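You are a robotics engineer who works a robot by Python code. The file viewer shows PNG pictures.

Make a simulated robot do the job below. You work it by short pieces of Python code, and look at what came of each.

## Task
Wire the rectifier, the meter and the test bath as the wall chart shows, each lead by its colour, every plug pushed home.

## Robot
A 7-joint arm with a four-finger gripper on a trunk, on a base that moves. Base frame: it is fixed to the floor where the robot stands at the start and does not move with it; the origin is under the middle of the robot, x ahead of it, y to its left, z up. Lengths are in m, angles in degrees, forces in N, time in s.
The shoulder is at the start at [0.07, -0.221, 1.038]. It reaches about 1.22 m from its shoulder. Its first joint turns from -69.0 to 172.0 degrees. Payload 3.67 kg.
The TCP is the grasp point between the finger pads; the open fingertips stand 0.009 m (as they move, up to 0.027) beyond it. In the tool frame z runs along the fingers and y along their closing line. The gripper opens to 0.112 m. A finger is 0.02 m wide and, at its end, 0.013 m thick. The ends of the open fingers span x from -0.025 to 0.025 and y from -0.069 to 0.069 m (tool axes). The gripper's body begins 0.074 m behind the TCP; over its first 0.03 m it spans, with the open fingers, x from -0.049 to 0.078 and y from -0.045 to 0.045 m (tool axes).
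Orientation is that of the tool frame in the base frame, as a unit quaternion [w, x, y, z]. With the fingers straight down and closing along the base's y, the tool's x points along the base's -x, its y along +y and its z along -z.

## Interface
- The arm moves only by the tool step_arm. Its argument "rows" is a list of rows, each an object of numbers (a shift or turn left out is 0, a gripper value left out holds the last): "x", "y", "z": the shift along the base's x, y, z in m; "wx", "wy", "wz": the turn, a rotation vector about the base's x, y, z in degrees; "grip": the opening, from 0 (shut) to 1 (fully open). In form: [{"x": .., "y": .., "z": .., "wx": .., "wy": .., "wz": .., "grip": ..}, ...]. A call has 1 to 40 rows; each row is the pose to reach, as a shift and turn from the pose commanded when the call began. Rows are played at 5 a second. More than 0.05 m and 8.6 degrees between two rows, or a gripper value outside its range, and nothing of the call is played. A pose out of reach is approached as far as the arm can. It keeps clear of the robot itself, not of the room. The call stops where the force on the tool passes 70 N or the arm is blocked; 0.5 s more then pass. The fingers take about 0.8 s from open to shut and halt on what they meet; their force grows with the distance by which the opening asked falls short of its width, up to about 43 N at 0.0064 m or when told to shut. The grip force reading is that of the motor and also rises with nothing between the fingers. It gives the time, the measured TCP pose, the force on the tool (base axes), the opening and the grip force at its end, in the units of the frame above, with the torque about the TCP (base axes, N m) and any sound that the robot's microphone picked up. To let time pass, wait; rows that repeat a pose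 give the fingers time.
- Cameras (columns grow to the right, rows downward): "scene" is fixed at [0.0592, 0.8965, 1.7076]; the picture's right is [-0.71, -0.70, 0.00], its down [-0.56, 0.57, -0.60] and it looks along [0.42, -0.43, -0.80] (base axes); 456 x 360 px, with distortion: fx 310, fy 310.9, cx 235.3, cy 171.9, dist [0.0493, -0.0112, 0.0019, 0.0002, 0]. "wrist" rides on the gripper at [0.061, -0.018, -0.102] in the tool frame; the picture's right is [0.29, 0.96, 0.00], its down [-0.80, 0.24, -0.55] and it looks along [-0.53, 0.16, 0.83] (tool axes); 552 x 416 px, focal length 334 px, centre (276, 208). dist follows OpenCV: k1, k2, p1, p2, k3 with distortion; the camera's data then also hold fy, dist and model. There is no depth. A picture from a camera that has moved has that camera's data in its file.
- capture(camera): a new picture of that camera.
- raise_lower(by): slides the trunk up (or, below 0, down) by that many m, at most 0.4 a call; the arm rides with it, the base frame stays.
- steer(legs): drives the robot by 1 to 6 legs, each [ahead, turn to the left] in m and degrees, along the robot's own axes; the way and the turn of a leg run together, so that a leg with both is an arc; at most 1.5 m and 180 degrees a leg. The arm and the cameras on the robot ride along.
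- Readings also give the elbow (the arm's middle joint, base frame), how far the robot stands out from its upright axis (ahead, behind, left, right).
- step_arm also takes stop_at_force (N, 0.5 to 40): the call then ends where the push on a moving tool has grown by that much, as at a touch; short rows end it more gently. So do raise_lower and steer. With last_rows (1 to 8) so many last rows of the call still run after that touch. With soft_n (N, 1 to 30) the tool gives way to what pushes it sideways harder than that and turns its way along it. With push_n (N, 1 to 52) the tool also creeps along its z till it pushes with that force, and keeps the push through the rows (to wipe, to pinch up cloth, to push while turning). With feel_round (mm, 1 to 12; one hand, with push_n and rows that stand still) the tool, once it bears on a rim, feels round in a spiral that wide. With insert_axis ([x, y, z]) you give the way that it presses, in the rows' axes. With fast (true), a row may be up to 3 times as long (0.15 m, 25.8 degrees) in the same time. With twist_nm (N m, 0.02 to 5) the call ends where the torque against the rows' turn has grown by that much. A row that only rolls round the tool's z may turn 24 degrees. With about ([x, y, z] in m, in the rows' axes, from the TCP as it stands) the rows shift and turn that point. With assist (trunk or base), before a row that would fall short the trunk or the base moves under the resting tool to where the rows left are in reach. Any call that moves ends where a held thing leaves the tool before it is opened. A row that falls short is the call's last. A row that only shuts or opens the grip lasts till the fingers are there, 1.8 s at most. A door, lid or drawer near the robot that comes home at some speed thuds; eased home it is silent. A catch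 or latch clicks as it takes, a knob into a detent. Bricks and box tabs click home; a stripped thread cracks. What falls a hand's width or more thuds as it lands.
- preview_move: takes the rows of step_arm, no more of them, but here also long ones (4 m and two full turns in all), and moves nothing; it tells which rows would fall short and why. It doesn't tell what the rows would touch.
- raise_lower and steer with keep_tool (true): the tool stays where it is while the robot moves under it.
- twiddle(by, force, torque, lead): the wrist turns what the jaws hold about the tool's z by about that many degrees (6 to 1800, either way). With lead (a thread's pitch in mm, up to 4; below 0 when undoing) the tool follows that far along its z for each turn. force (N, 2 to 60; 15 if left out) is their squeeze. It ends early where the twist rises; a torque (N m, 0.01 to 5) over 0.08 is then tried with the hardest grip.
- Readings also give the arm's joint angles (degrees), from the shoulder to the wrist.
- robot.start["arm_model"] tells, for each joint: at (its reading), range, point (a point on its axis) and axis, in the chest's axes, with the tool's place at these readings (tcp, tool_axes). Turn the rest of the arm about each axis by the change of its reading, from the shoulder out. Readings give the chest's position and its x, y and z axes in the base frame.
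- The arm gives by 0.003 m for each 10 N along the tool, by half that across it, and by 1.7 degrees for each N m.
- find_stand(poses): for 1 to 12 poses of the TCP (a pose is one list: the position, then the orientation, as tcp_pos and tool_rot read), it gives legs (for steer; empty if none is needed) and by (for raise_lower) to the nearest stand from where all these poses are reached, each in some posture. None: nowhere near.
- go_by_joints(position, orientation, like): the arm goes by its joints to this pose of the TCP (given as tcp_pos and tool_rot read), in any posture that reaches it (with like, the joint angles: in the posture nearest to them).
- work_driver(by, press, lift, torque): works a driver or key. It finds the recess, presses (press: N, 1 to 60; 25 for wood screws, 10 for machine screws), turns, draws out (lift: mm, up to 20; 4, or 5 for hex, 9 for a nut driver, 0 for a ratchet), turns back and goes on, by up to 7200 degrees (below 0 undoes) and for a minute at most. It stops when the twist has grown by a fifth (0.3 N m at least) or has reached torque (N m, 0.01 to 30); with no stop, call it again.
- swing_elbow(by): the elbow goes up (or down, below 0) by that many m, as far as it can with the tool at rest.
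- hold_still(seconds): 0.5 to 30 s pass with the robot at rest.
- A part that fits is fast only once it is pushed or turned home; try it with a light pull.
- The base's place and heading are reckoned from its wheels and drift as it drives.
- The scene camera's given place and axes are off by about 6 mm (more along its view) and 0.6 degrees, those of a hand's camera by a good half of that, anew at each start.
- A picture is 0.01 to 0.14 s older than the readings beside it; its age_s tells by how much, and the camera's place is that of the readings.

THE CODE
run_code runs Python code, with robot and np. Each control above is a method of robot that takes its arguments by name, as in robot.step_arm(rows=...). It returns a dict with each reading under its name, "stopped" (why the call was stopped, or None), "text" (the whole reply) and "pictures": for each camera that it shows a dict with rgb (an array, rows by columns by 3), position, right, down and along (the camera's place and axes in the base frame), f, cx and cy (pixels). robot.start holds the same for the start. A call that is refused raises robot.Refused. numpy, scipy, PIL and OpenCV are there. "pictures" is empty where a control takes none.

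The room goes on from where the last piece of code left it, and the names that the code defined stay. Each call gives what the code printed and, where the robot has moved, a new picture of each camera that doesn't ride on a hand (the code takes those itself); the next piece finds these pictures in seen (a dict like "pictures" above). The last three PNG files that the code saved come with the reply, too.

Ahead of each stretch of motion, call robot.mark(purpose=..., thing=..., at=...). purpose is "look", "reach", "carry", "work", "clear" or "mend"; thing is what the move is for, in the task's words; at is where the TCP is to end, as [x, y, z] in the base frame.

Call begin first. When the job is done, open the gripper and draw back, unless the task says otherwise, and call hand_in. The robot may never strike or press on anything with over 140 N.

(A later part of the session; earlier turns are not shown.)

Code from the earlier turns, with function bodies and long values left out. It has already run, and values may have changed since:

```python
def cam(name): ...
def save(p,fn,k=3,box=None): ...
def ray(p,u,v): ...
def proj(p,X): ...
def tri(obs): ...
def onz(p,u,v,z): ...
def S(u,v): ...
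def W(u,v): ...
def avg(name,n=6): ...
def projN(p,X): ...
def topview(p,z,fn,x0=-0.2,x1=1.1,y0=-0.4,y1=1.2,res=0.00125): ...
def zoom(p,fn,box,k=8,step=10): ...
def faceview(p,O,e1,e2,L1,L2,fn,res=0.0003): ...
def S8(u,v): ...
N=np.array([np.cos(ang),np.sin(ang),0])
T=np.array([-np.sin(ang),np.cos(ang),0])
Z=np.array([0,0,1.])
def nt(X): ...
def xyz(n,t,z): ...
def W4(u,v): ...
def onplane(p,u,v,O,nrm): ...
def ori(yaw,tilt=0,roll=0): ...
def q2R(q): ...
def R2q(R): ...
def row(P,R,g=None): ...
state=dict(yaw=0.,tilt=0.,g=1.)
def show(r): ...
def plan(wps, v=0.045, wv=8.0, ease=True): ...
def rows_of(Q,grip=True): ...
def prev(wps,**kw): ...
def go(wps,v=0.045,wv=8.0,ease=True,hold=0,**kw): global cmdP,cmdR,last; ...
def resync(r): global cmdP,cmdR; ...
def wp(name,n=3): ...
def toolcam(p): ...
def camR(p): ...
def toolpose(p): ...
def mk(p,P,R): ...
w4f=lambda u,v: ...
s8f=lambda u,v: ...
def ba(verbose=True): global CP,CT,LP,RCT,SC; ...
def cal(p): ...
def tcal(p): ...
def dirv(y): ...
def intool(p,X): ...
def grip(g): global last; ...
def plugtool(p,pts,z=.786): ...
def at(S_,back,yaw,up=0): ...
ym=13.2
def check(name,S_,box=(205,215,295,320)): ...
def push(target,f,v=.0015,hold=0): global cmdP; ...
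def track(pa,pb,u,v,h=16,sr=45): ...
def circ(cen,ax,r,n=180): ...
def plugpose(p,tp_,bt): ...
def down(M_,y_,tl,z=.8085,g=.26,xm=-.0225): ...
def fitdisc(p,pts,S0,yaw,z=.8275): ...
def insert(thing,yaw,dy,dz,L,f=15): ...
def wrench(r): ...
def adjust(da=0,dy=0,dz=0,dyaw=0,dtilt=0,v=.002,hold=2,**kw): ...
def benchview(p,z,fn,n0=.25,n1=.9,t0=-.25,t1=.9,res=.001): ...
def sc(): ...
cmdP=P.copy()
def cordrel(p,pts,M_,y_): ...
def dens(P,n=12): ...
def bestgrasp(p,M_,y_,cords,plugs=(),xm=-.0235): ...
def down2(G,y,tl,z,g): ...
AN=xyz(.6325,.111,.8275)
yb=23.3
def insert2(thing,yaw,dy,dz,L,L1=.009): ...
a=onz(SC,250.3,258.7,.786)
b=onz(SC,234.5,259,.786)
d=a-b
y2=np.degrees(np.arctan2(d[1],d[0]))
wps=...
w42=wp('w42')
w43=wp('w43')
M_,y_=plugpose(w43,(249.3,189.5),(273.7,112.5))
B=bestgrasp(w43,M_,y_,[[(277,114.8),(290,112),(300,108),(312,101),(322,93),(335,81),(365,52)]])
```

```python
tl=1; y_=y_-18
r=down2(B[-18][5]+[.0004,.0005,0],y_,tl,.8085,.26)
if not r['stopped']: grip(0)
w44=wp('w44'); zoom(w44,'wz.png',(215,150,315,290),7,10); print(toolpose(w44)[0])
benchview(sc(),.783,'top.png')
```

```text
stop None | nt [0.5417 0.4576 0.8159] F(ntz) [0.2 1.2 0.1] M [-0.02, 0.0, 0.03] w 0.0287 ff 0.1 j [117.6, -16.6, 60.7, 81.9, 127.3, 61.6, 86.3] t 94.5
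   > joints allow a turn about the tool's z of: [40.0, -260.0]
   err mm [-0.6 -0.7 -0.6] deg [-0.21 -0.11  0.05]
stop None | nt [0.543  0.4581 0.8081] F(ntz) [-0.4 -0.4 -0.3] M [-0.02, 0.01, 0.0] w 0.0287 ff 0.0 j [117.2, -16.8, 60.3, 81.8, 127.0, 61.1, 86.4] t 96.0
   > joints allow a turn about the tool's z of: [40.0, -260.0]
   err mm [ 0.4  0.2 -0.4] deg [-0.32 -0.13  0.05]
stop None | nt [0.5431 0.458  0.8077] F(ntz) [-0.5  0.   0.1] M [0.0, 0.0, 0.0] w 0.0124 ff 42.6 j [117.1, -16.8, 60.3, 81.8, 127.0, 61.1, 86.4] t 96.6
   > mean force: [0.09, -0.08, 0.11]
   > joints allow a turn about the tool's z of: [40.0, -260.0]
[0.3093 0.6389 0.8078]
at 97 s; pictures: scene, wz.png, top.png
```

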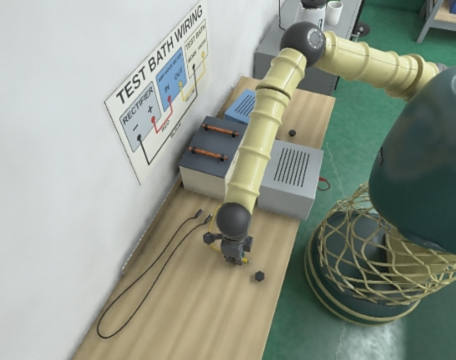

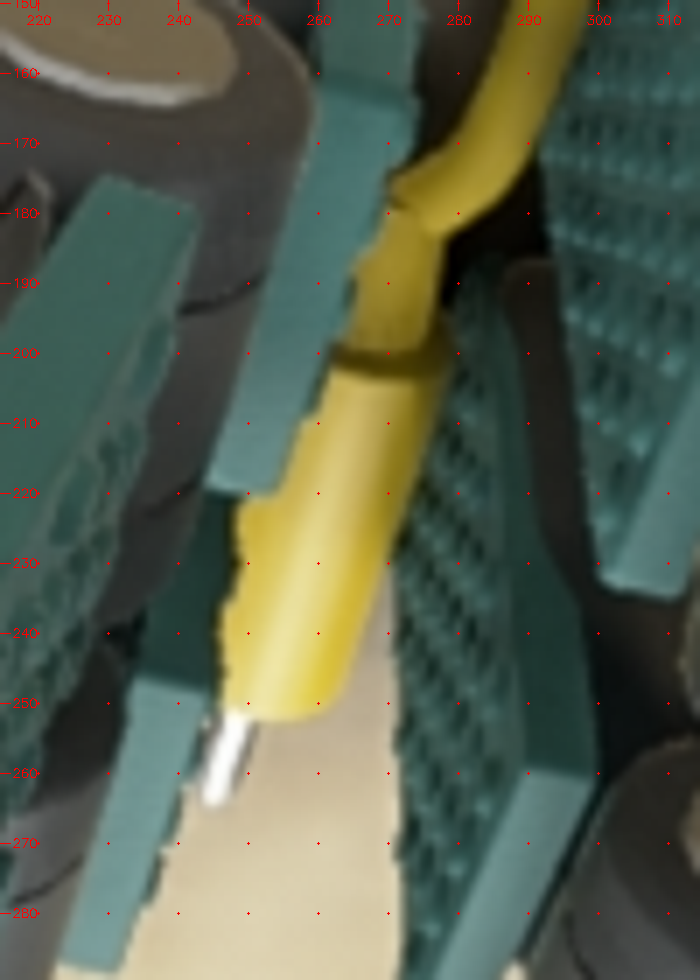

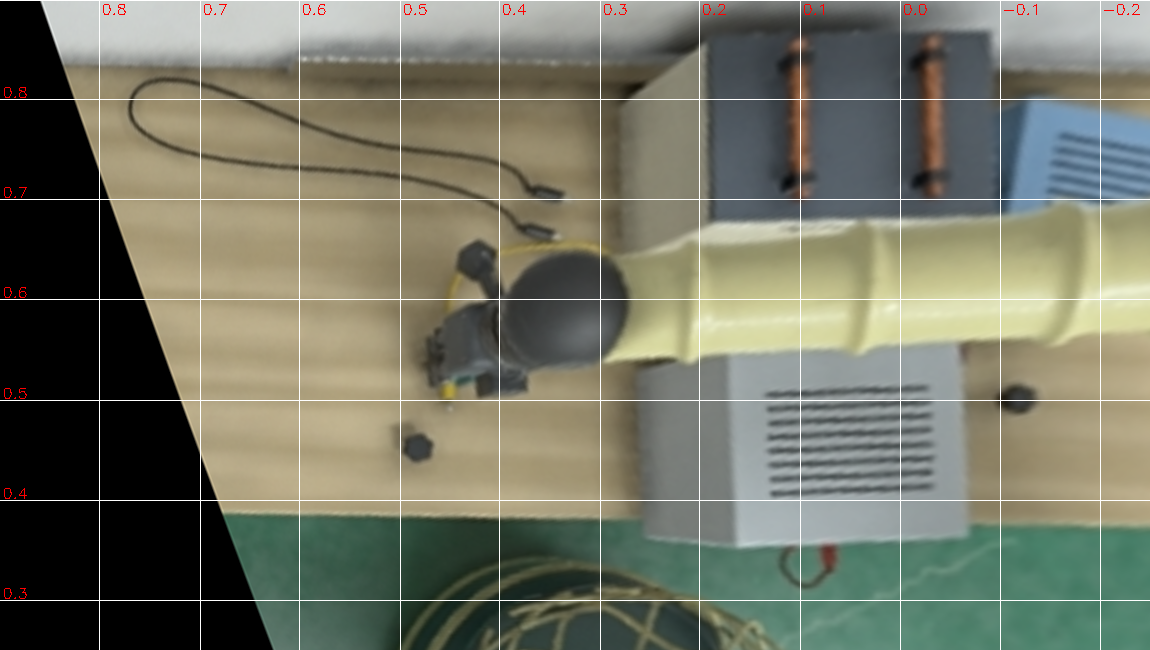

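```python
pt=plugtool(w44,[(244.7,264),(273.5,180)]); print(pt); tip=pt[0].copy()
OUT=xyz(.5855,-.102,.8275)
robot.mark(purpose='carry',thing='yellow lead plug to meter OUT',at=list(map(float,at(OUT,.005,ym))))
wps=[(cmdP+Z*.07+N*.015,y_,tl,None),(xyz(.60,.42,1.06),-125,tl,None),(xyz(.60,.14,1.24),-80,tl,None),(xyz(.57,-.11,1.12),-35,tl,None),(at(OUT,.02,ym,.13),ym,tl,None),(at(OUT,.018,ym,.028),ym,tl,None)]
for q in plan(wps,v=.045): print(nt(q[:3]),round(q[3]),nt(q[:3]+ori(q[3],q[4]).apply(tip)),round(np.linalg.norm(q[:3]-Z*.022-xyz(.605,.11,.828)),3))
prev(wps)
```

```text
[array([-0.0503,  0.0006,  0.0227]), array([-0.0014,  0.0006,  0.0218])]
[0.5467 0.4576 0.8279] -153 [0.4962 0.4544 0.8061] 0.353
[0.5552 0.4551 0.8665] -151 [0.5048 0.4502 0.8447] 0.349
[0.5648 0.4499 0.9087] -147 [0.5148 0.4416 0.887 ] 0.347
[0.5744 0.4427 0.9507] -142 [0.5255 0.4298 0.9289] 0.349
[0.5837 0.4324 0.9919] -135 [0.5365 0.414  0.9701] 0.353
[0.5906 0.4126 1.0301] -129 [0.5459 0.3888 1.0083] 0.352
[0.5952 0.3859 1.0642] -122 [0.5535 0.357  1.0424] 0.349
[0.598  0.3547 1.0945] -116 [0.5598 0.3214 1.0727] 0.346
[0.5995 0.3208 1.1219] -109 [0.5652 0.2835 1.1001] 0.344
[0.6    0.285  1.1468] -103 [0.5698 0.2443 1.125 ] 0.345
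[0.5998 0.2475 1.169 ] -97 [0.5741 0.2039 1.1472] 0.347
[0.599  0.2077 1.1868] -91 [0.5784 0.1615 1.1651] 0.351
[0.5974 0.1659 1.199 ] -84 [0.5825 0.1175 1.1772] 0.353
[0.595  0.1227 1.2039] -76 [0.5864 0.0728 1.1822] 0.354
[0.5916 0.0794 1.2008] -69 [0.5897 0.0288 1.179 ] 0.352
[0.5876 0.0375 1.1895] -62 [ 0.5921 -0.0129  1.1678] 0.348
[ 0.5828 -0.0019  1.1715] -54 [ 0.5937 -0.0514  1.1497] 0.341
[ 0.5771 -0.0372  1.1506] -47 [ 0.5945 -0.0848  1.1288] 0.336
[ 0.5707 -0.0645  1.1293] -39 [ 0.5944 -0.1093  1.1075] 0.331
[ 0.5638 -0.084   1.1076] -31 [ 0.5933 -0.1252  1.0858] 0.325
[ 0.5562 -0.0959  1.0856] -23 [ 0.591  -0.1327  1.0638] 0.317
[ 0.5482 -0.1004  1.0633] -16 [ 0.5876 -0.1322  1.0415] 0.305
[ 0.5396 -0.0984  1.0403] -8 [ 0.5829 -0.1246  1.0185] 0.29
[ 0.531  -0.0951  1.0113] 0 [ 0.5775 -0.1152  0.9895] 0.271
[ 0.5232 -0.092   0.9709] 7 [ 0.5718 -0.106   0.9491] 0.249
[ 0.5189 -0.0903  0.9276] 12 [ 0.5685 -0.1005  0.9058] 0.231
[ 0.5178 -0.0898  0.8941] 13 [ 0.5677 -0.0988  0.8723] 0.222
[ 0.518  -0.0897  0.8773] 13 [ 0.5678 -0.0986  0.8555] 0.22
28 every row is in reach
at 97 s; pictures: scene
```

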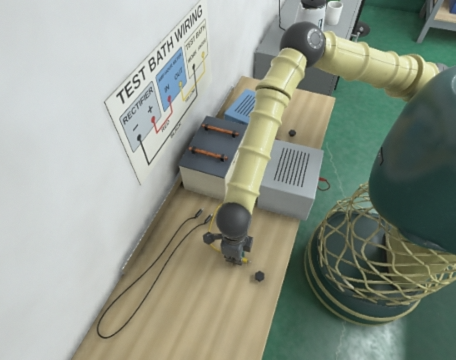

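```python
wps=[(cmdP+Z*.08+N*.01,y_,tl,None),(xyz(.575,.45,1.09),-125,tl,None),(xyz(.575,.22,1.27),-85,tl,None),(xyz(.57,.03,1.24),-62,tl,None)]
print(max(np.linalg.norm(q[:3]-Z*.022-xyz(.605,.11,.828)) for q in plan(wps)))
t=robot.preview_move(rows=rows_of(plan(wps)))['text']; print(t)
if 'every' in t: r=go(wps)
w45=wp('w45'); zoom(w45,'w.png',(0,0,552,416),2,50); zoom(sc(),'s.png',(170,0,350,240),5,20)
```

```text
0.4030671411082083
every row is in reach
stop None | nt [0.5704 0.0303 1.2394] F(ntz) [ 0.2 -0.1  0.8] M [-0.02, 0.0, 0.0] w 0.0124 ff 42.7 j [131.3, 34.0, 88.6, 103.5, 128.8, 103.0, -12.9] t 100.7
   > joints allow a turn about the tool's z of: [220.0, -160.0]
   err mm [ 0.2  0.5 -0.6] deg [0.04 0.18 0.15]
at 101 s; pictures: scene, w.png, s.png
```

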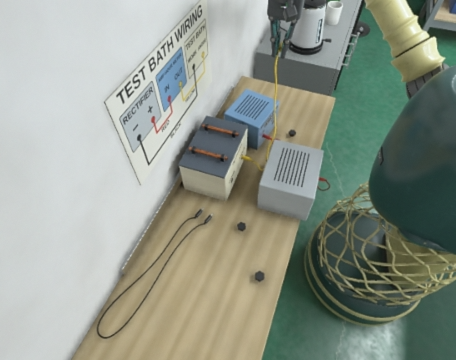

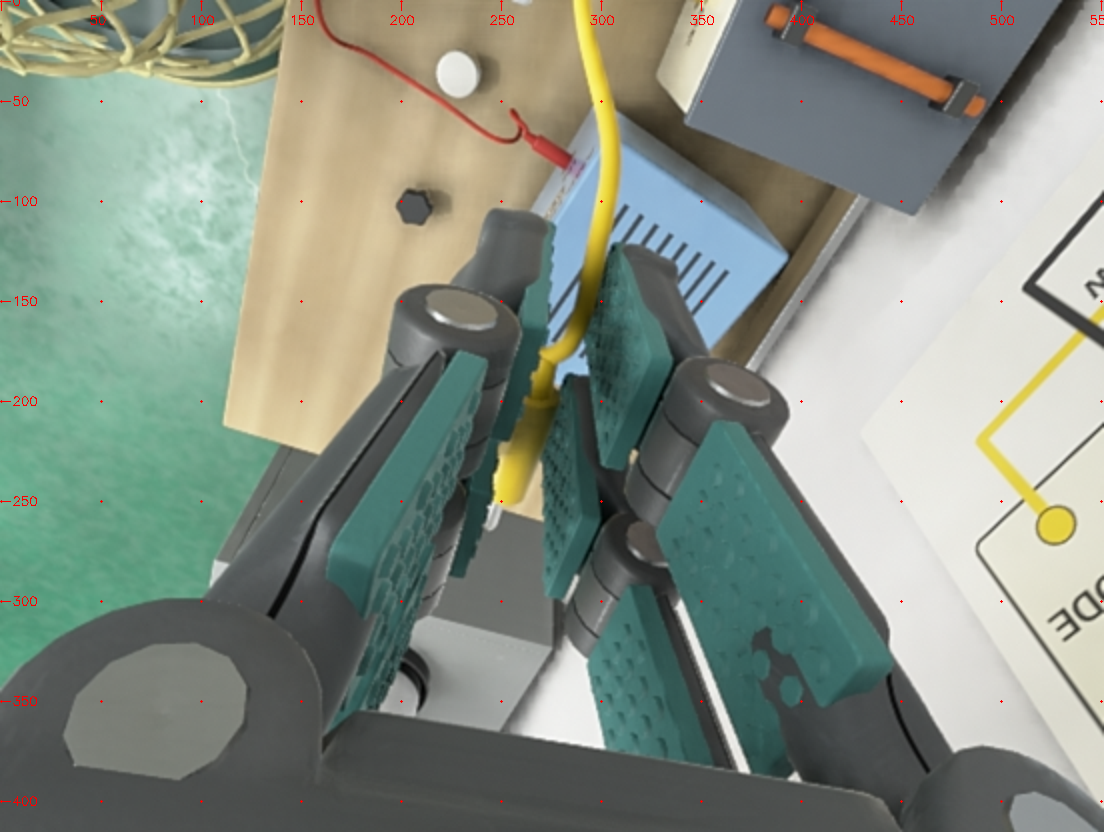

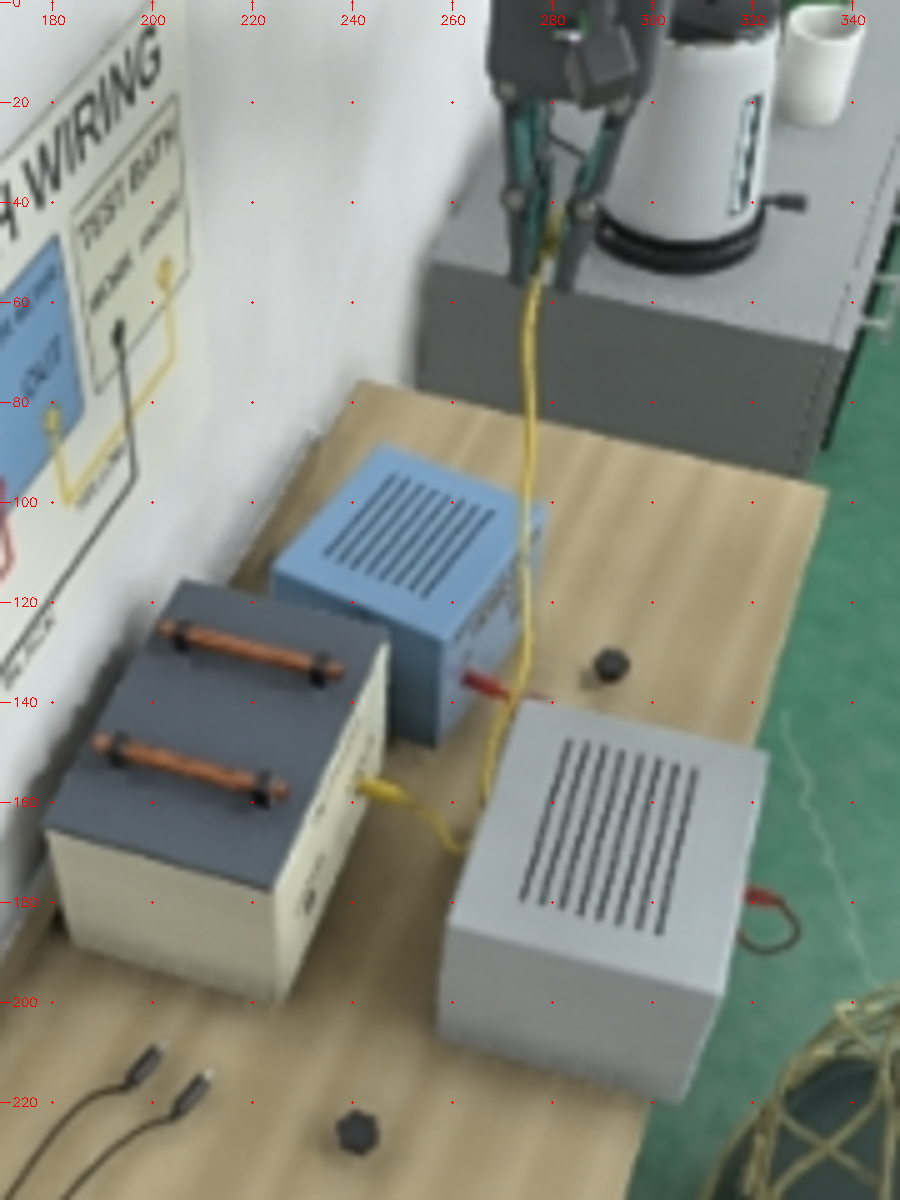

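```python
wps=[(xyz(.56,-.13,1.17),-45,tl,None),(xyz(.535,-.125,1.02),-10,tl,None),(at(OUT,.02,ym,.11),ym,tl,None),(at(OUT,.018,ym,.028),ym,tl,None)]
t=robot.preview_move(rows=rows_of(plan(wps)))['text']; print(t)
if 'every' in t: r=go(wps,v=.04)
w46=check('w46',OUT); zoom(w46,'w.png',(0,0,552,416),2,50); zoom(sc(),'s.png',(200,50,350,220),6,20)
```

```text
every row is in reach
stop None | nt [ 0.5168 -0.0905  0.8759] F(ntz) [-0.5 -0.2 -0.5] M [0.01, -0.02, 0.0] w 0.0124 ff 42.8 j [106.8, 55.0, 80.2, 137.2, 98.6, 85.8, -80.5] t 104.3
   > joints allow a turn about the tool's z of: [250.0, -90.0]
   err mm [-0.8 -1.2 -1.4] deg [-0.02  0.19  0.24]
tip [ 0.5661 -0.0998  0.8544] tip px [244.7 264. ] socket px [242.6275 255.41  ] pose-cmd mm [-1.  -1.9 -1. ]
at 104 s; pictures: scene, wz.png, w.png, s.png
```

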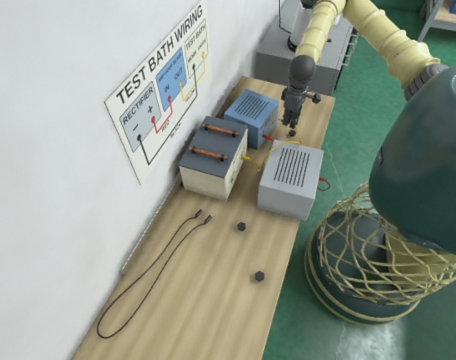

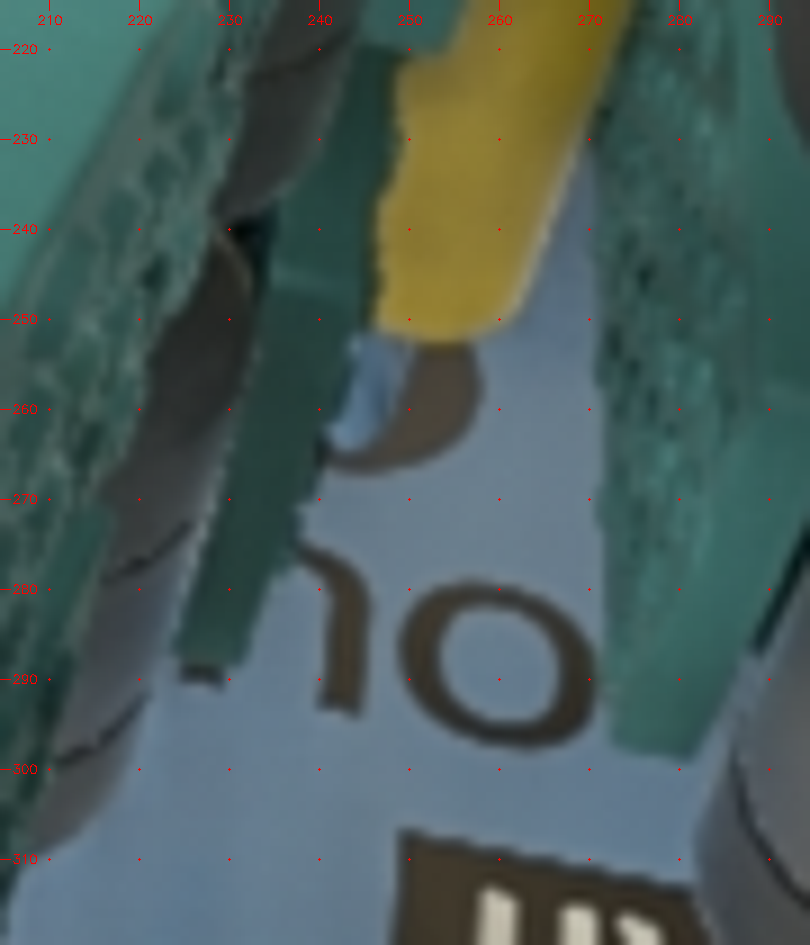

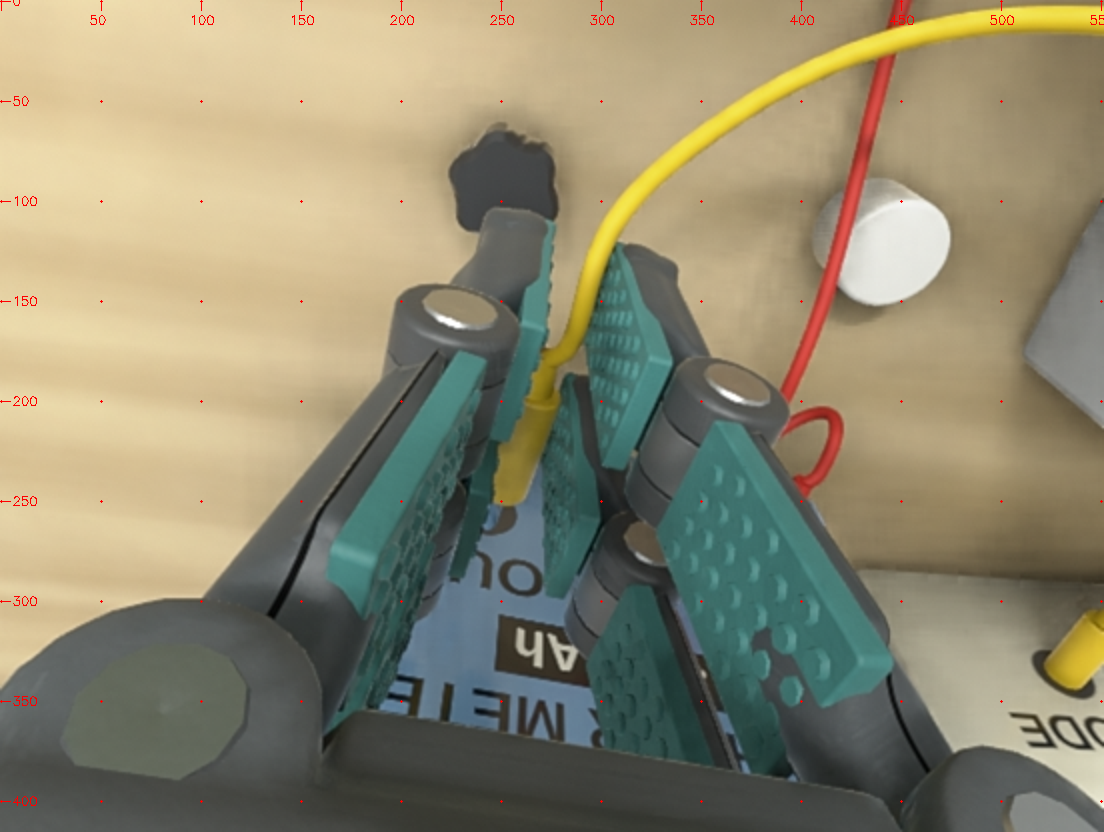

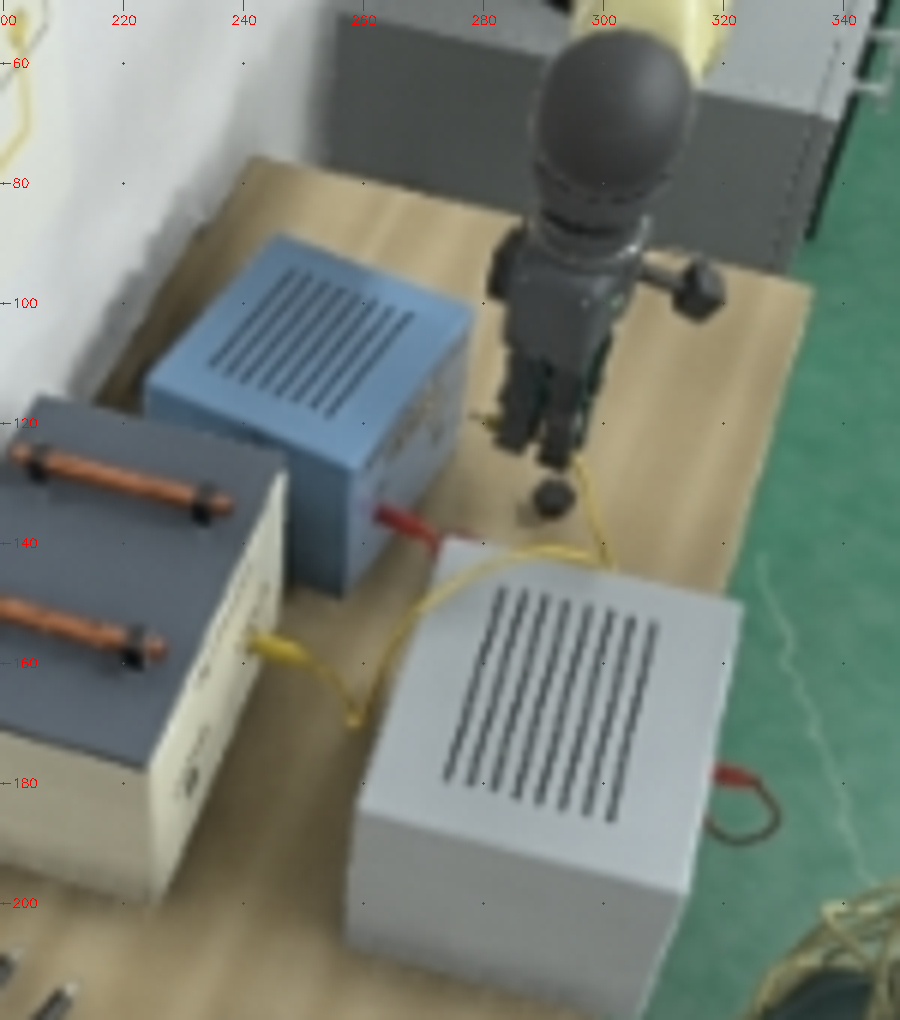

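```python
OUT=fitdisc(w46,[(245,267.3),(258,257.5),(254.5,264.3),(257.3,253),(250,266.5)],OUT,ym)
off=(toolpose(w46)[0]-cmdP)*.8
r=go([(at(OUT,.013,ym,.002)-off,ym,tl,None),(at(OUT,.005,ym)-off,ym,tl,None)],v=.018)
w47=check('w47',OUT)
```

```text
disc [ 0.5847 -0.1026  0.8275] [ 0.13 -0.12 -0.08  0.17 -0.02] [241.594  254.3603]
stop None | nt [ 0.5319 -0.0927  0.8493] F(ntz) [ 0.  -0.4 -0.9] M [0.02, -0.01, 0.02] w 0.0124 ff 42.4 j [105.0, 54.9, 78.1, 135.9, 95.4, 84.2, -81.6] t 105.5
   > joints allow a turn about the tool's z of: [250.0, -90.0]
   err mm [ 0.9 -0.6 -0.8] deg [0.1  0.09 0.24]
tip [ 0.581  -0.1014  0.8276] tip px [244.7 264. ] socket px [241.6753 269.1409] pose-cmd mm [ 0.2 -1.  -0.6]
at 105 s; pictures: scene, wz.png
```

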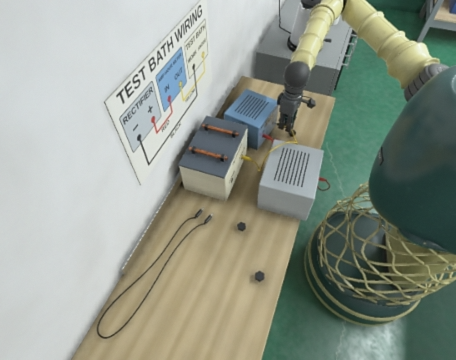

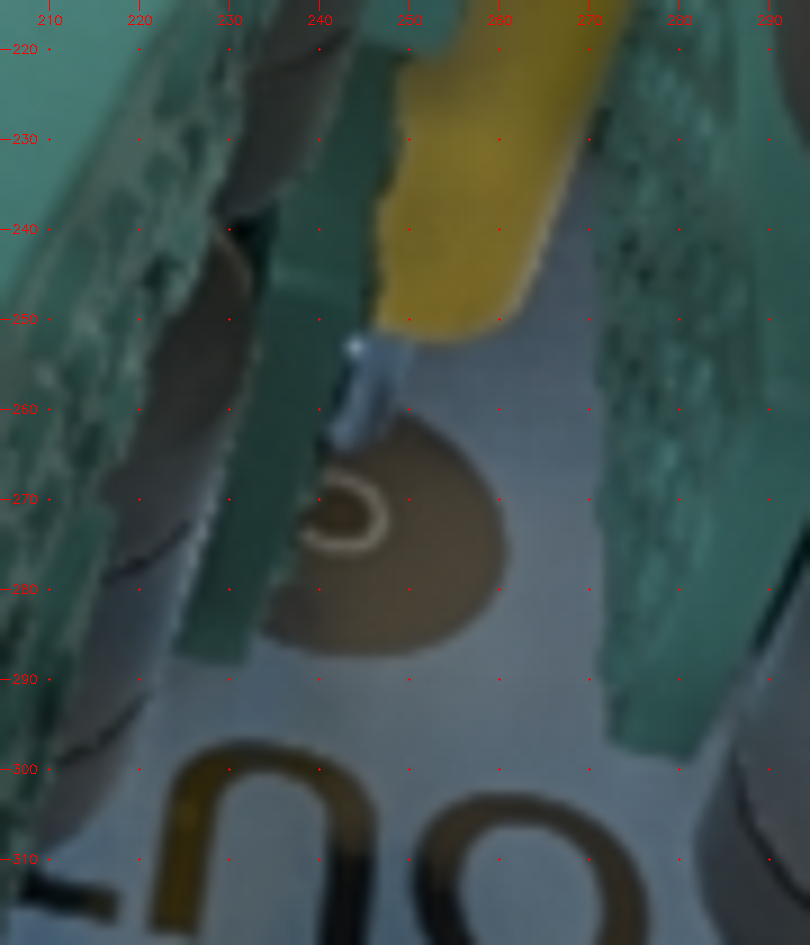

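```python
def insert3(thing,yaw,dy,dz,L1=.011,L2=.0118,dz2=-.001):
    tl=state['tilt']; P1=cmdP+dirv(yaw+90)*dy+Z*dz
    robot.mark(purpose='work',thing=thing,at=list(map(float,P1+dirv(yaw)*(L1+L2-.004))))
    r=go([(P1+dirv(yaw)*.001,yaw,tl,None),(P1+dirv(yaw)*.003,yaw,tl,None),(P1+dirv(yaw)*L1,yaw,tl,None)],v=.0022,ease=False,stop_at_force=12); wrench(r)
    if not r['stopped']: r=adjust(da=L2,dz=dz2,v=.03)
    return r
r=insert3('yellow lead plug into meter OUT',ym,-.0003,0)
w48=check('w48',OUT); zoom(w48,'w.png',(0,0,552,416),2,50)
```

```text
stop None | nt [ 0.5396 -0.0938  0.8499] F(ntz) [-2.5  4.2 -0.9] M [0.06, 0.13, 0.18] w 0.0124 ff 42.6 j [105.0, 55.1, 77.9, 134.7, 95.7, 84.1, -83.5] t 107.0
   > joints allow a turn about the tool's z of: [250.0, -90.0]
   err mm [-2.4 -0.7 -0.2] deg [0.06 0.43 0.58]
   F(along,left,up) [-3.3  3.6 -0.9] couple at pin [0.009 0.001 0.012]
stop None | nt [ 0.5501 -0.0962  0.8491] F(ntz) [-10.5   4.6   0.4] M [0.03, 0.19, 0.12] w 0.0124 ff 42.6 j [104.9, 55.1, 77.7, 133.4, 95.8, 84.1, -84.7] t 107.7
   > mean force: [-11.33, -0.02, 0.62]
   > joints allow a turn about the tool's z of: [250.0, -80.0]
   > heard: snap
   err mm [-3.3 -1.3  0. ] deg [0.04 0.66 0.36]
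   F(along,left,up) [-11.    2.6   0.6] couple at pin [ 0.016 -0.035 -0.004]
tip [ 0.5996 -0.1046  0.8273] tip px [244.7 264. ] socket px [250.8829 241.0531] pose-cmd mm [-3.5 -1.4  0.6]
at 108 s; pictures: scene, wz.png, w.png
```

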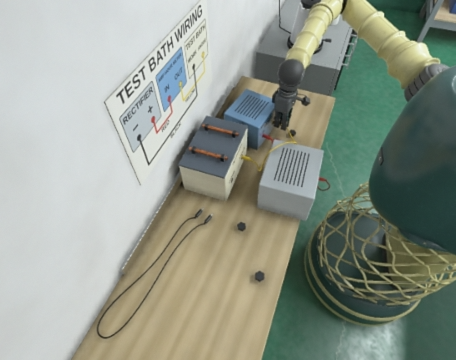

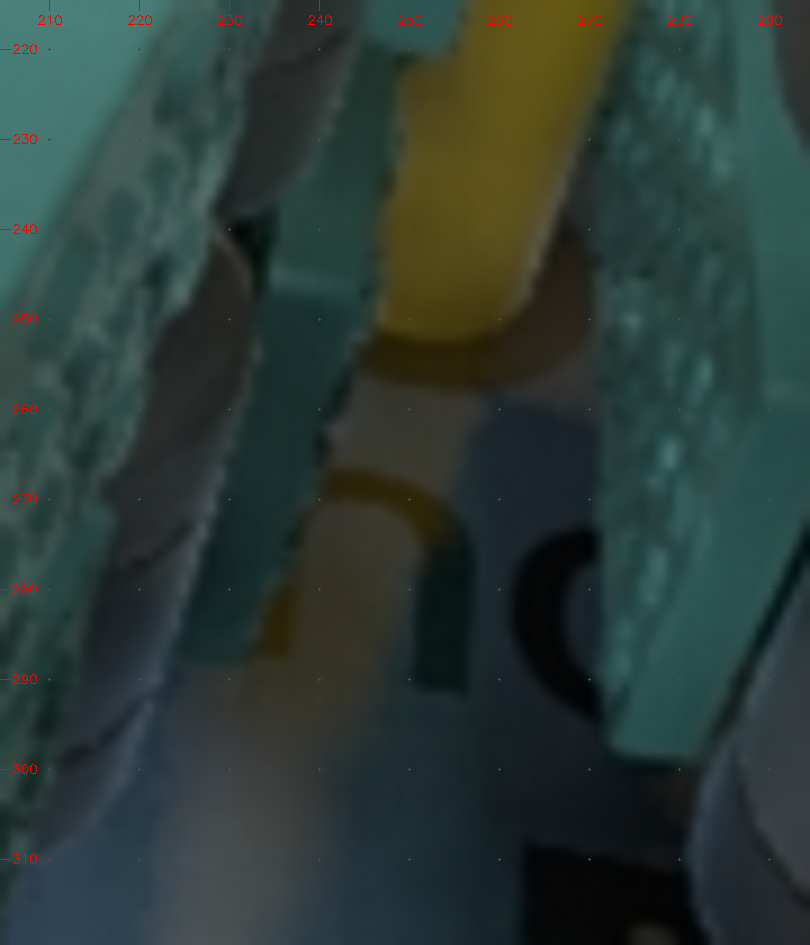

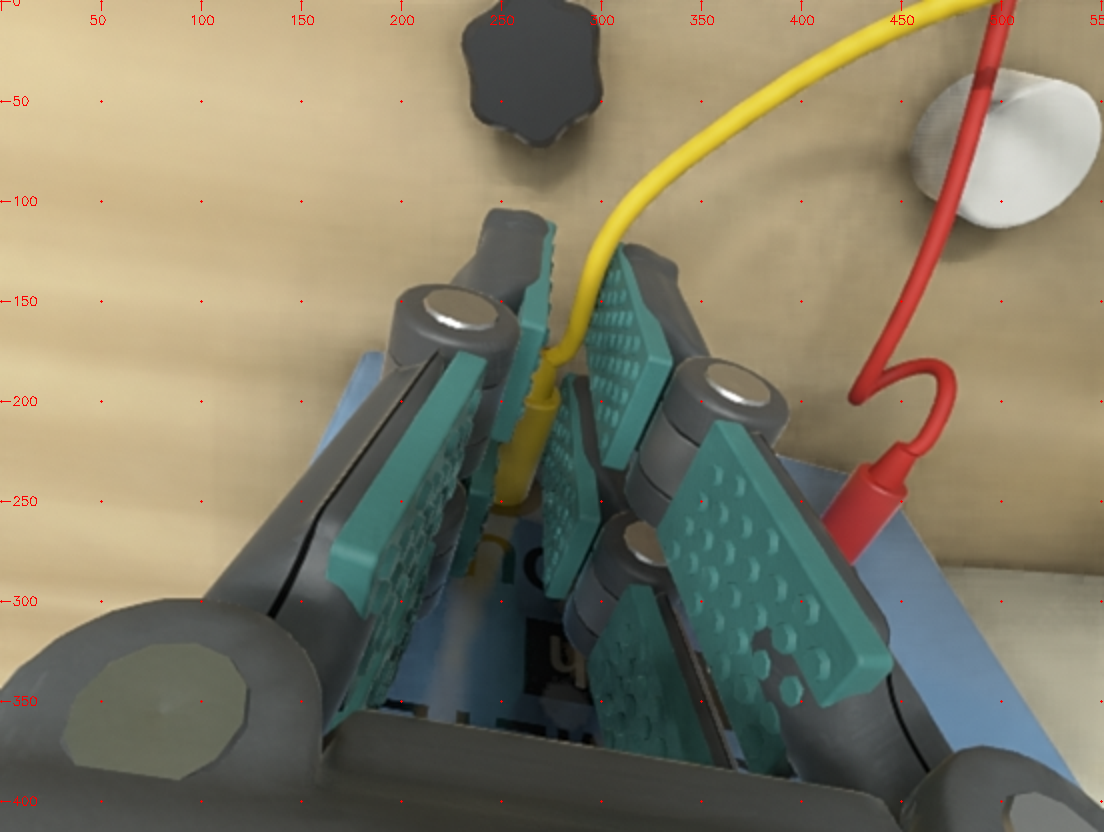

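```python
r=adjust(da=-.0047,dy=.0002,v=.0025)
w49=check('w49',OUT)
b=xyz(.6735,.3855,.786); y2=-80.5
prev([(cmdP-dirv(ym)*.01+Z*.03,ym,1,None),(xyz(.53,-.09,1.02),0,1,None),(xyz(.58,.15,1.04),-40,1,None),(b+Z*.25,y2,1,None),(b+Z*.079,y2,1,None),(b+Z*.022,y2-18,1,None)])
```

```text
stop None | nt [ 0.55   -0.0961  0.8487] F(ntz) [ 1.8  2.5 -0.3] M [0.07, 0.01, 0.13] w 0.0124 ff 43.3 j [105.1, 55.1, 77.6, 133.7, 95.3, 84.0, -84.2] t 108.6
   > mean force: [0.5, 3.12, -0.36]
   > joints allow a turn about the tool's z of: [250.0, -80.0]
   err mm [ 1.2 -0.5 -0.4] deg [0.22 0.1  0.24]
   F(along,left,up) [ 1.2  2.9 -0.4] couple at pin [ 0.007  0.004 -0.003]
tip [ 0.5994 -0.1044  0.8279] tip px [244.7 264. ] socket px [250.5409 240.7006] pose-cmd mm [ 0.7 -0.5  0.6]
21 every row is in reach
at 109 s; pictures: scene, wz.png
```

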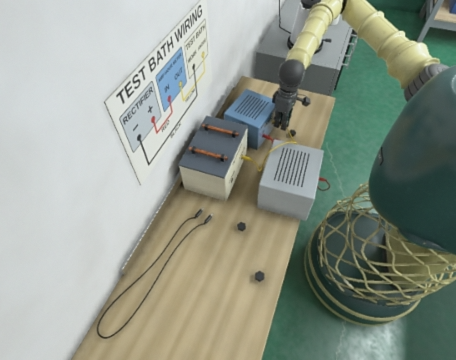

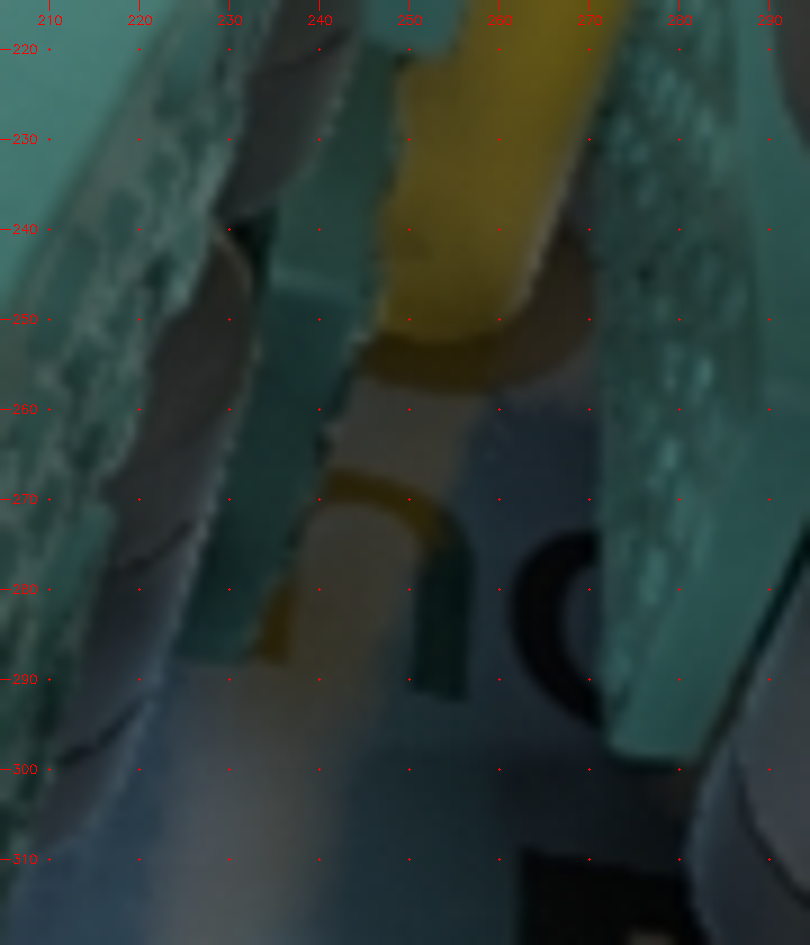

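```python
robot.mark(purpose='clear',thing='yellow lead plug in meter OUT',at=list(map(float,xyz(.535,-.093,.94))))
grip(.26)
r=go([(cmdP-dirv(ym)*.008+Z*.03,ym,1,None),(xyz(.535,-.093,.94),8,1,None)],v=.04)
w50=wp('w50')
robot.mark(purpose='reach',thing='black lead, first plug',at=list(map(float,b+Z*.022)))
r=go([(xyz(.54,-.07,1.04),-5,1,None),(xyz(.60,.20,1.04),-50,1,None),(b+Z*.24+T*.005,y2,1,None),(b+Z*.079,y2,1,None)])
w51=wp('w51'); zoom(w50,'a.png',(0,0,552,416),2,50); zoom(w51,'w.png',(0,0,552,416),2,50); zoom(w51,'wz.png',(220,60,380,220),6,10)
```

```text
stop None | nt [ 0.5488 -0.095   0.8489] F(ntz) [ 0.4 -0.1  0. ] M [0.0, 0.02, 0.0] w 0.0287 ff 0.0 j [105.0, 55.1, 77.6, 133.9, 95.3, 84.0, -84.1] t 109.3
   > mean force: [0.34, 1.14, -0.13]
   > joints allow a turn about the tool's z of: [250.0, -80.0]
stop None | nt [ 0.535  -0.0924  0.9407] F(ntz) [ 0.1 -0.1 -0.1] M [0.0, -0.01, -0.02] w 0.0287 ff 0.0 j [111.4, 54.9, 83.3, 133.5, 105.6, 89.5, -78.6] t 111.2
   > joints allow a turn about the tool's z of: [300.0, -90.0]
   err mm [-0.3  0.6  0.7] deg [0.25 0.33 0.26]
stop None | nt [0.6716 0.385  0.8644] F(ntz) [ 0.3  0.5 -0.4] M [-0.01, -0.01, -0.03] w 0.0287 ff 0.0 j [108.7, -4.1, 70.6, 77.0, 113.6, 76.0, 6.7] t 115.4
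   > joints allow a turn about the tool's z of: [180.0, -180.0]
   err mm [-1.6 -1.2 -0.6] deg [ 0.19 -0.06  0.32]
at 115 s; pictures: scene, a.png, w.png, wz.png
```

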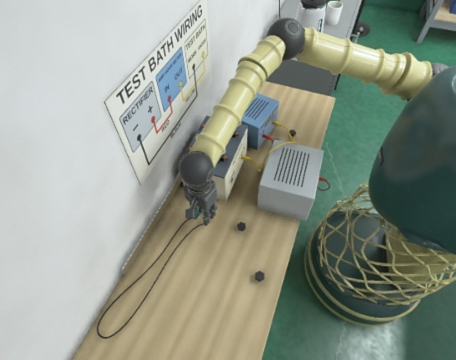

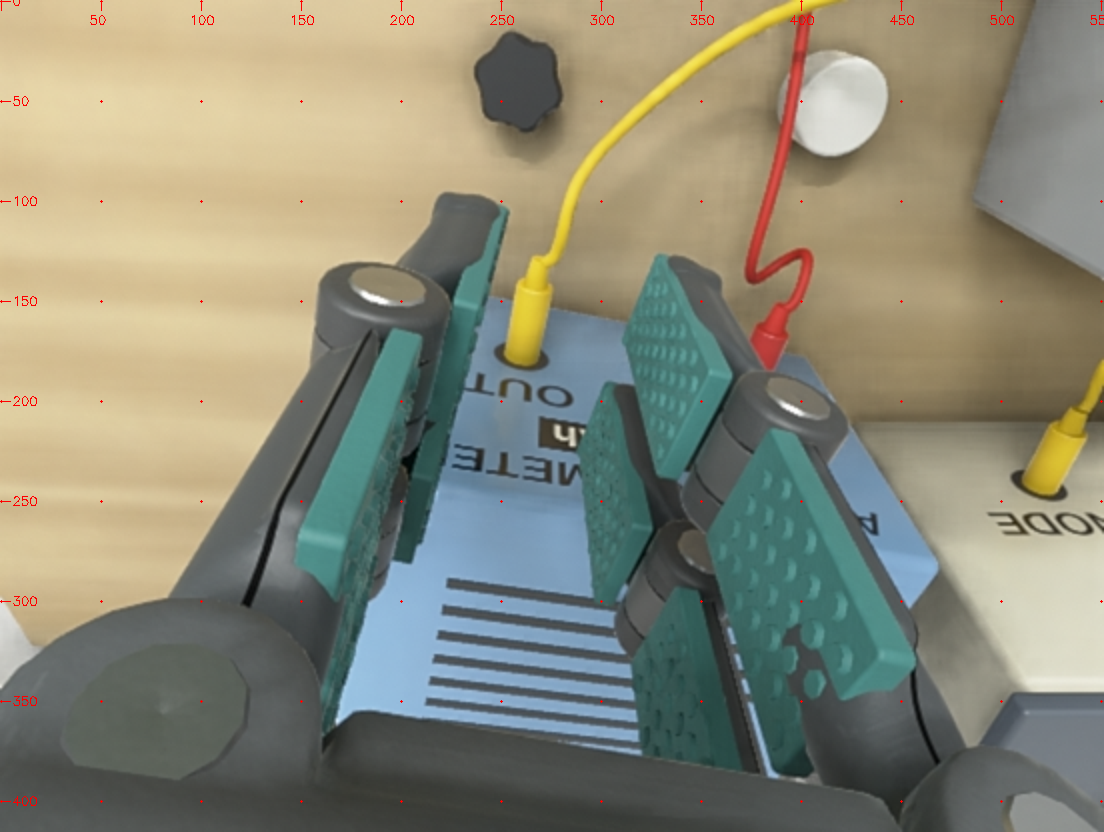

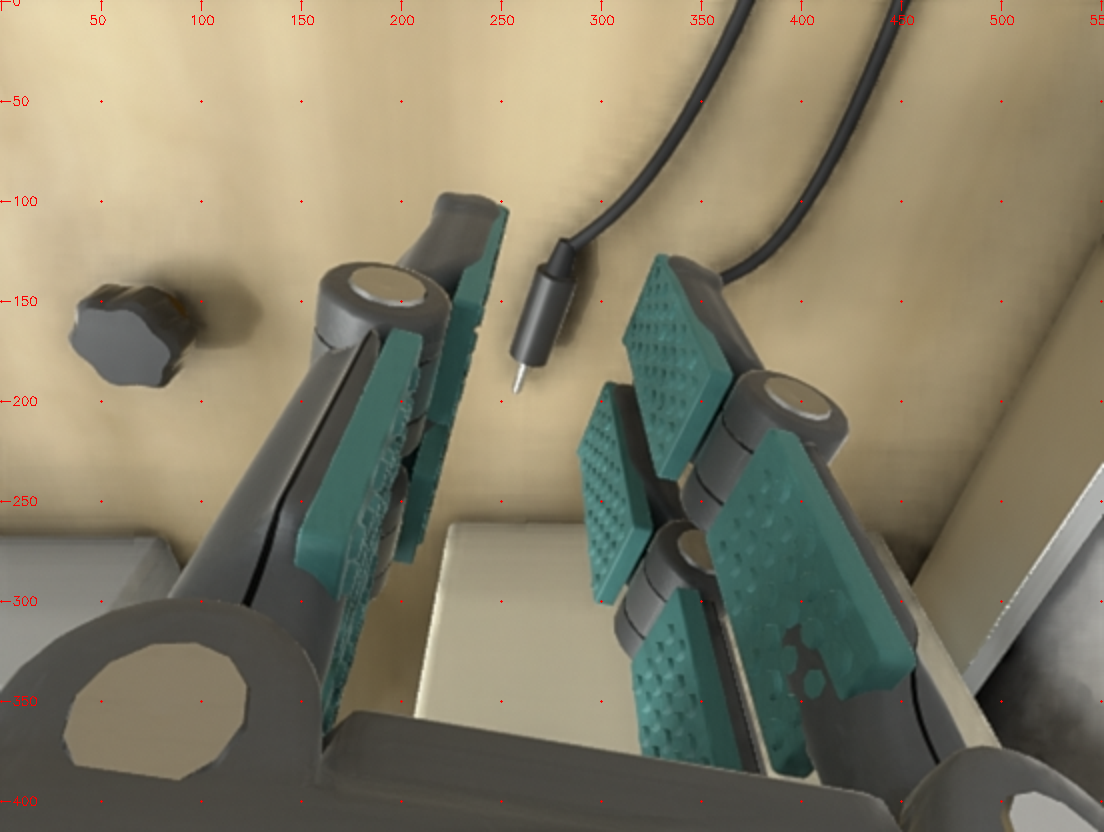

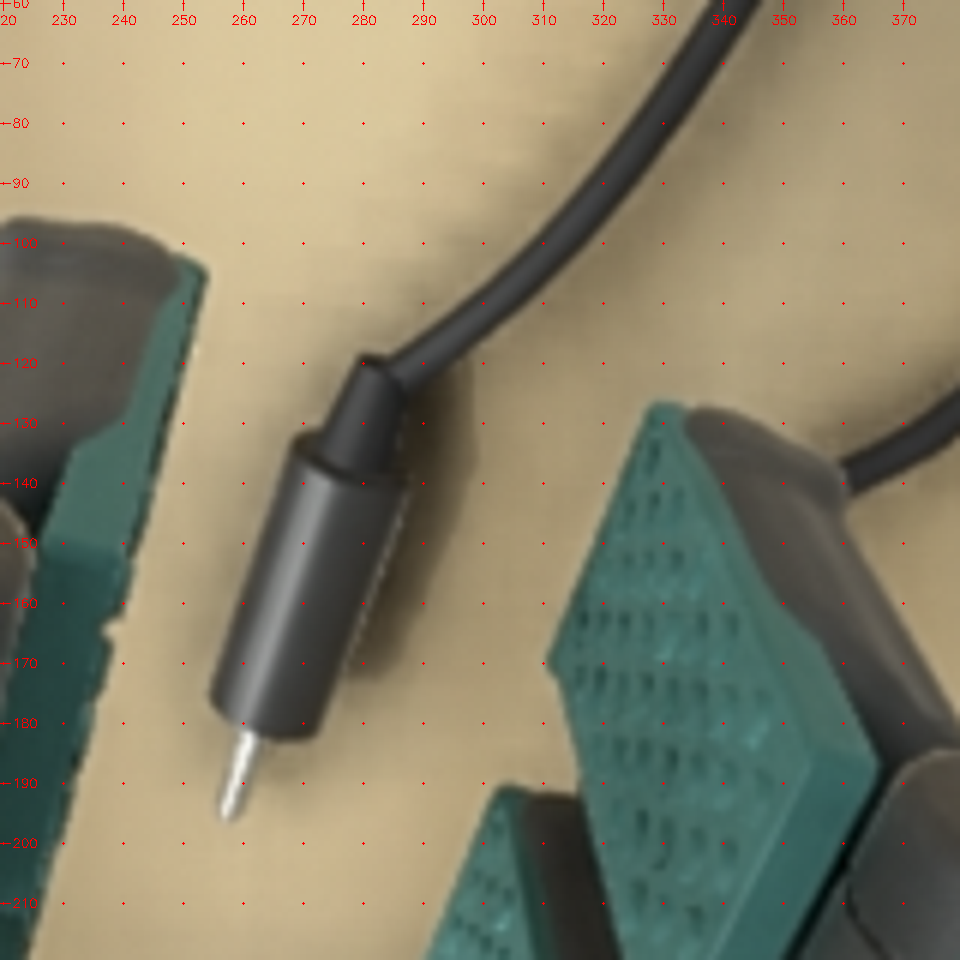

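```python
M_,y_=plugpose(w51,(257.3,196),(283,120.7))
B=bestgrasp(w51,M_,y_,[[(286,122),(297,114.5),(308,105),(320,91.5),(331,77),(342,60)],[(348,142),(360,139),(378,128),(395,108)]],[(xyz(.7045,.352,.786),-79.6)])
```

```text
tip [0.6626 0.3393 0.786 ] boot [0.6755 0.3878 0.786 ] len 0.0502 yaw -81.0 pose-cmd [-2.1 -1.7 -0.8]
dyaw -24 clear -0.0 lat 0.5 w 20
dyaw -21 clear 1.0 lat -0.0 w 22
dyaw -18 clear 1.9 lat -0.0 w 22
dyaw -15 clear 2.9 lat -0.5 w 24
dyaw -12 clear 3.7 lat -0.0 w 24
dyaw -9 clear 3.1 lat -0.0 w 26
dyaw -6 clear 2.3 lat 0.5 w 28
dyaw -3 clear 1.3 lat -0.0 w 32
dyaw 0 clear 0.1 lat 0.5 w 34
dyaw 3 clear -0.9 lat 0.5 w 36
dyaw 6 clear -2.3 lat 0.5 w 38
dyaw 9 clear -3.4 lat 0.5 w 40
dyaw 12 clear -4.6 lat 1.5 w 40
dyaw 15 clear -4.1 lat -5.0 w 20
dyaw 18 clear -3.2 lat -4.5 w 20
dyaw 21 clear -2.6 lat -3.5 w 20
dyaw 24 clear -1.9 lat -2.5 w 20
at 115 s; pictures: none, as the robot has not moved
```

```python
tl=1; y_=y_-12
r=down2(B[-12][5]+[.0012,.0011,0],y_,tl,.8085,.215)
if not r['stopped']: grip(0)
w52=wp('w52'); zoom(w52,'wz.png',(215,150,315,290),7,10); print(toolpose(w52)[0])
```

```text
stop None | nt [0.6794 0.3862 0.8167] F(ntz) [ 0.3  0.3 -0.3] M [0.02, 0.01, 0.02] w 0.0246 ff 0.0 j [106.5, -5.1, 67.5, 75.7, 113.3, 72.9, 18.3] t 116.6
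   > joints allow a turn about the tool's z of: [170.0, -190.0]
   err mm [-0.9  0.1  0.2] deg [0.11 0.05 0.24]
stop None | nt [0.6802 0.386  0.8096] F(ntz) [ 0.1 -0.3  0.7] M [0.0, -0.01, -0.01] w 0.0246 ff 0.1 j [106.0, -5.2, 67.2, 75.7, 112.9, 72.4, 18.4] t 118.1
   > joints allow a turn about the tool's z of: [170.0, -190.0]
   err mm [-0.1  0.2  1.1] deg [0.11 0.05 0.32]
stop None | nt [0.6795 0.3852 0.8088] F(ntz) [ 0.  -0.2  0.4] M [0.04, 0.0, 0.01] w 0.0124 ff 42.4 j [106.1, -5.2, 67.2, 75.7, 113.0, 72.5, 18.4] t 118.7
   > mean force: [-0.24, 0.06, 0.1]
   > joints allow a turn about the tool's z of: [170.0, -190.0]
[0.4641 0.6288 0.8089]
at 119 s; pictures: scene, wz.png
```

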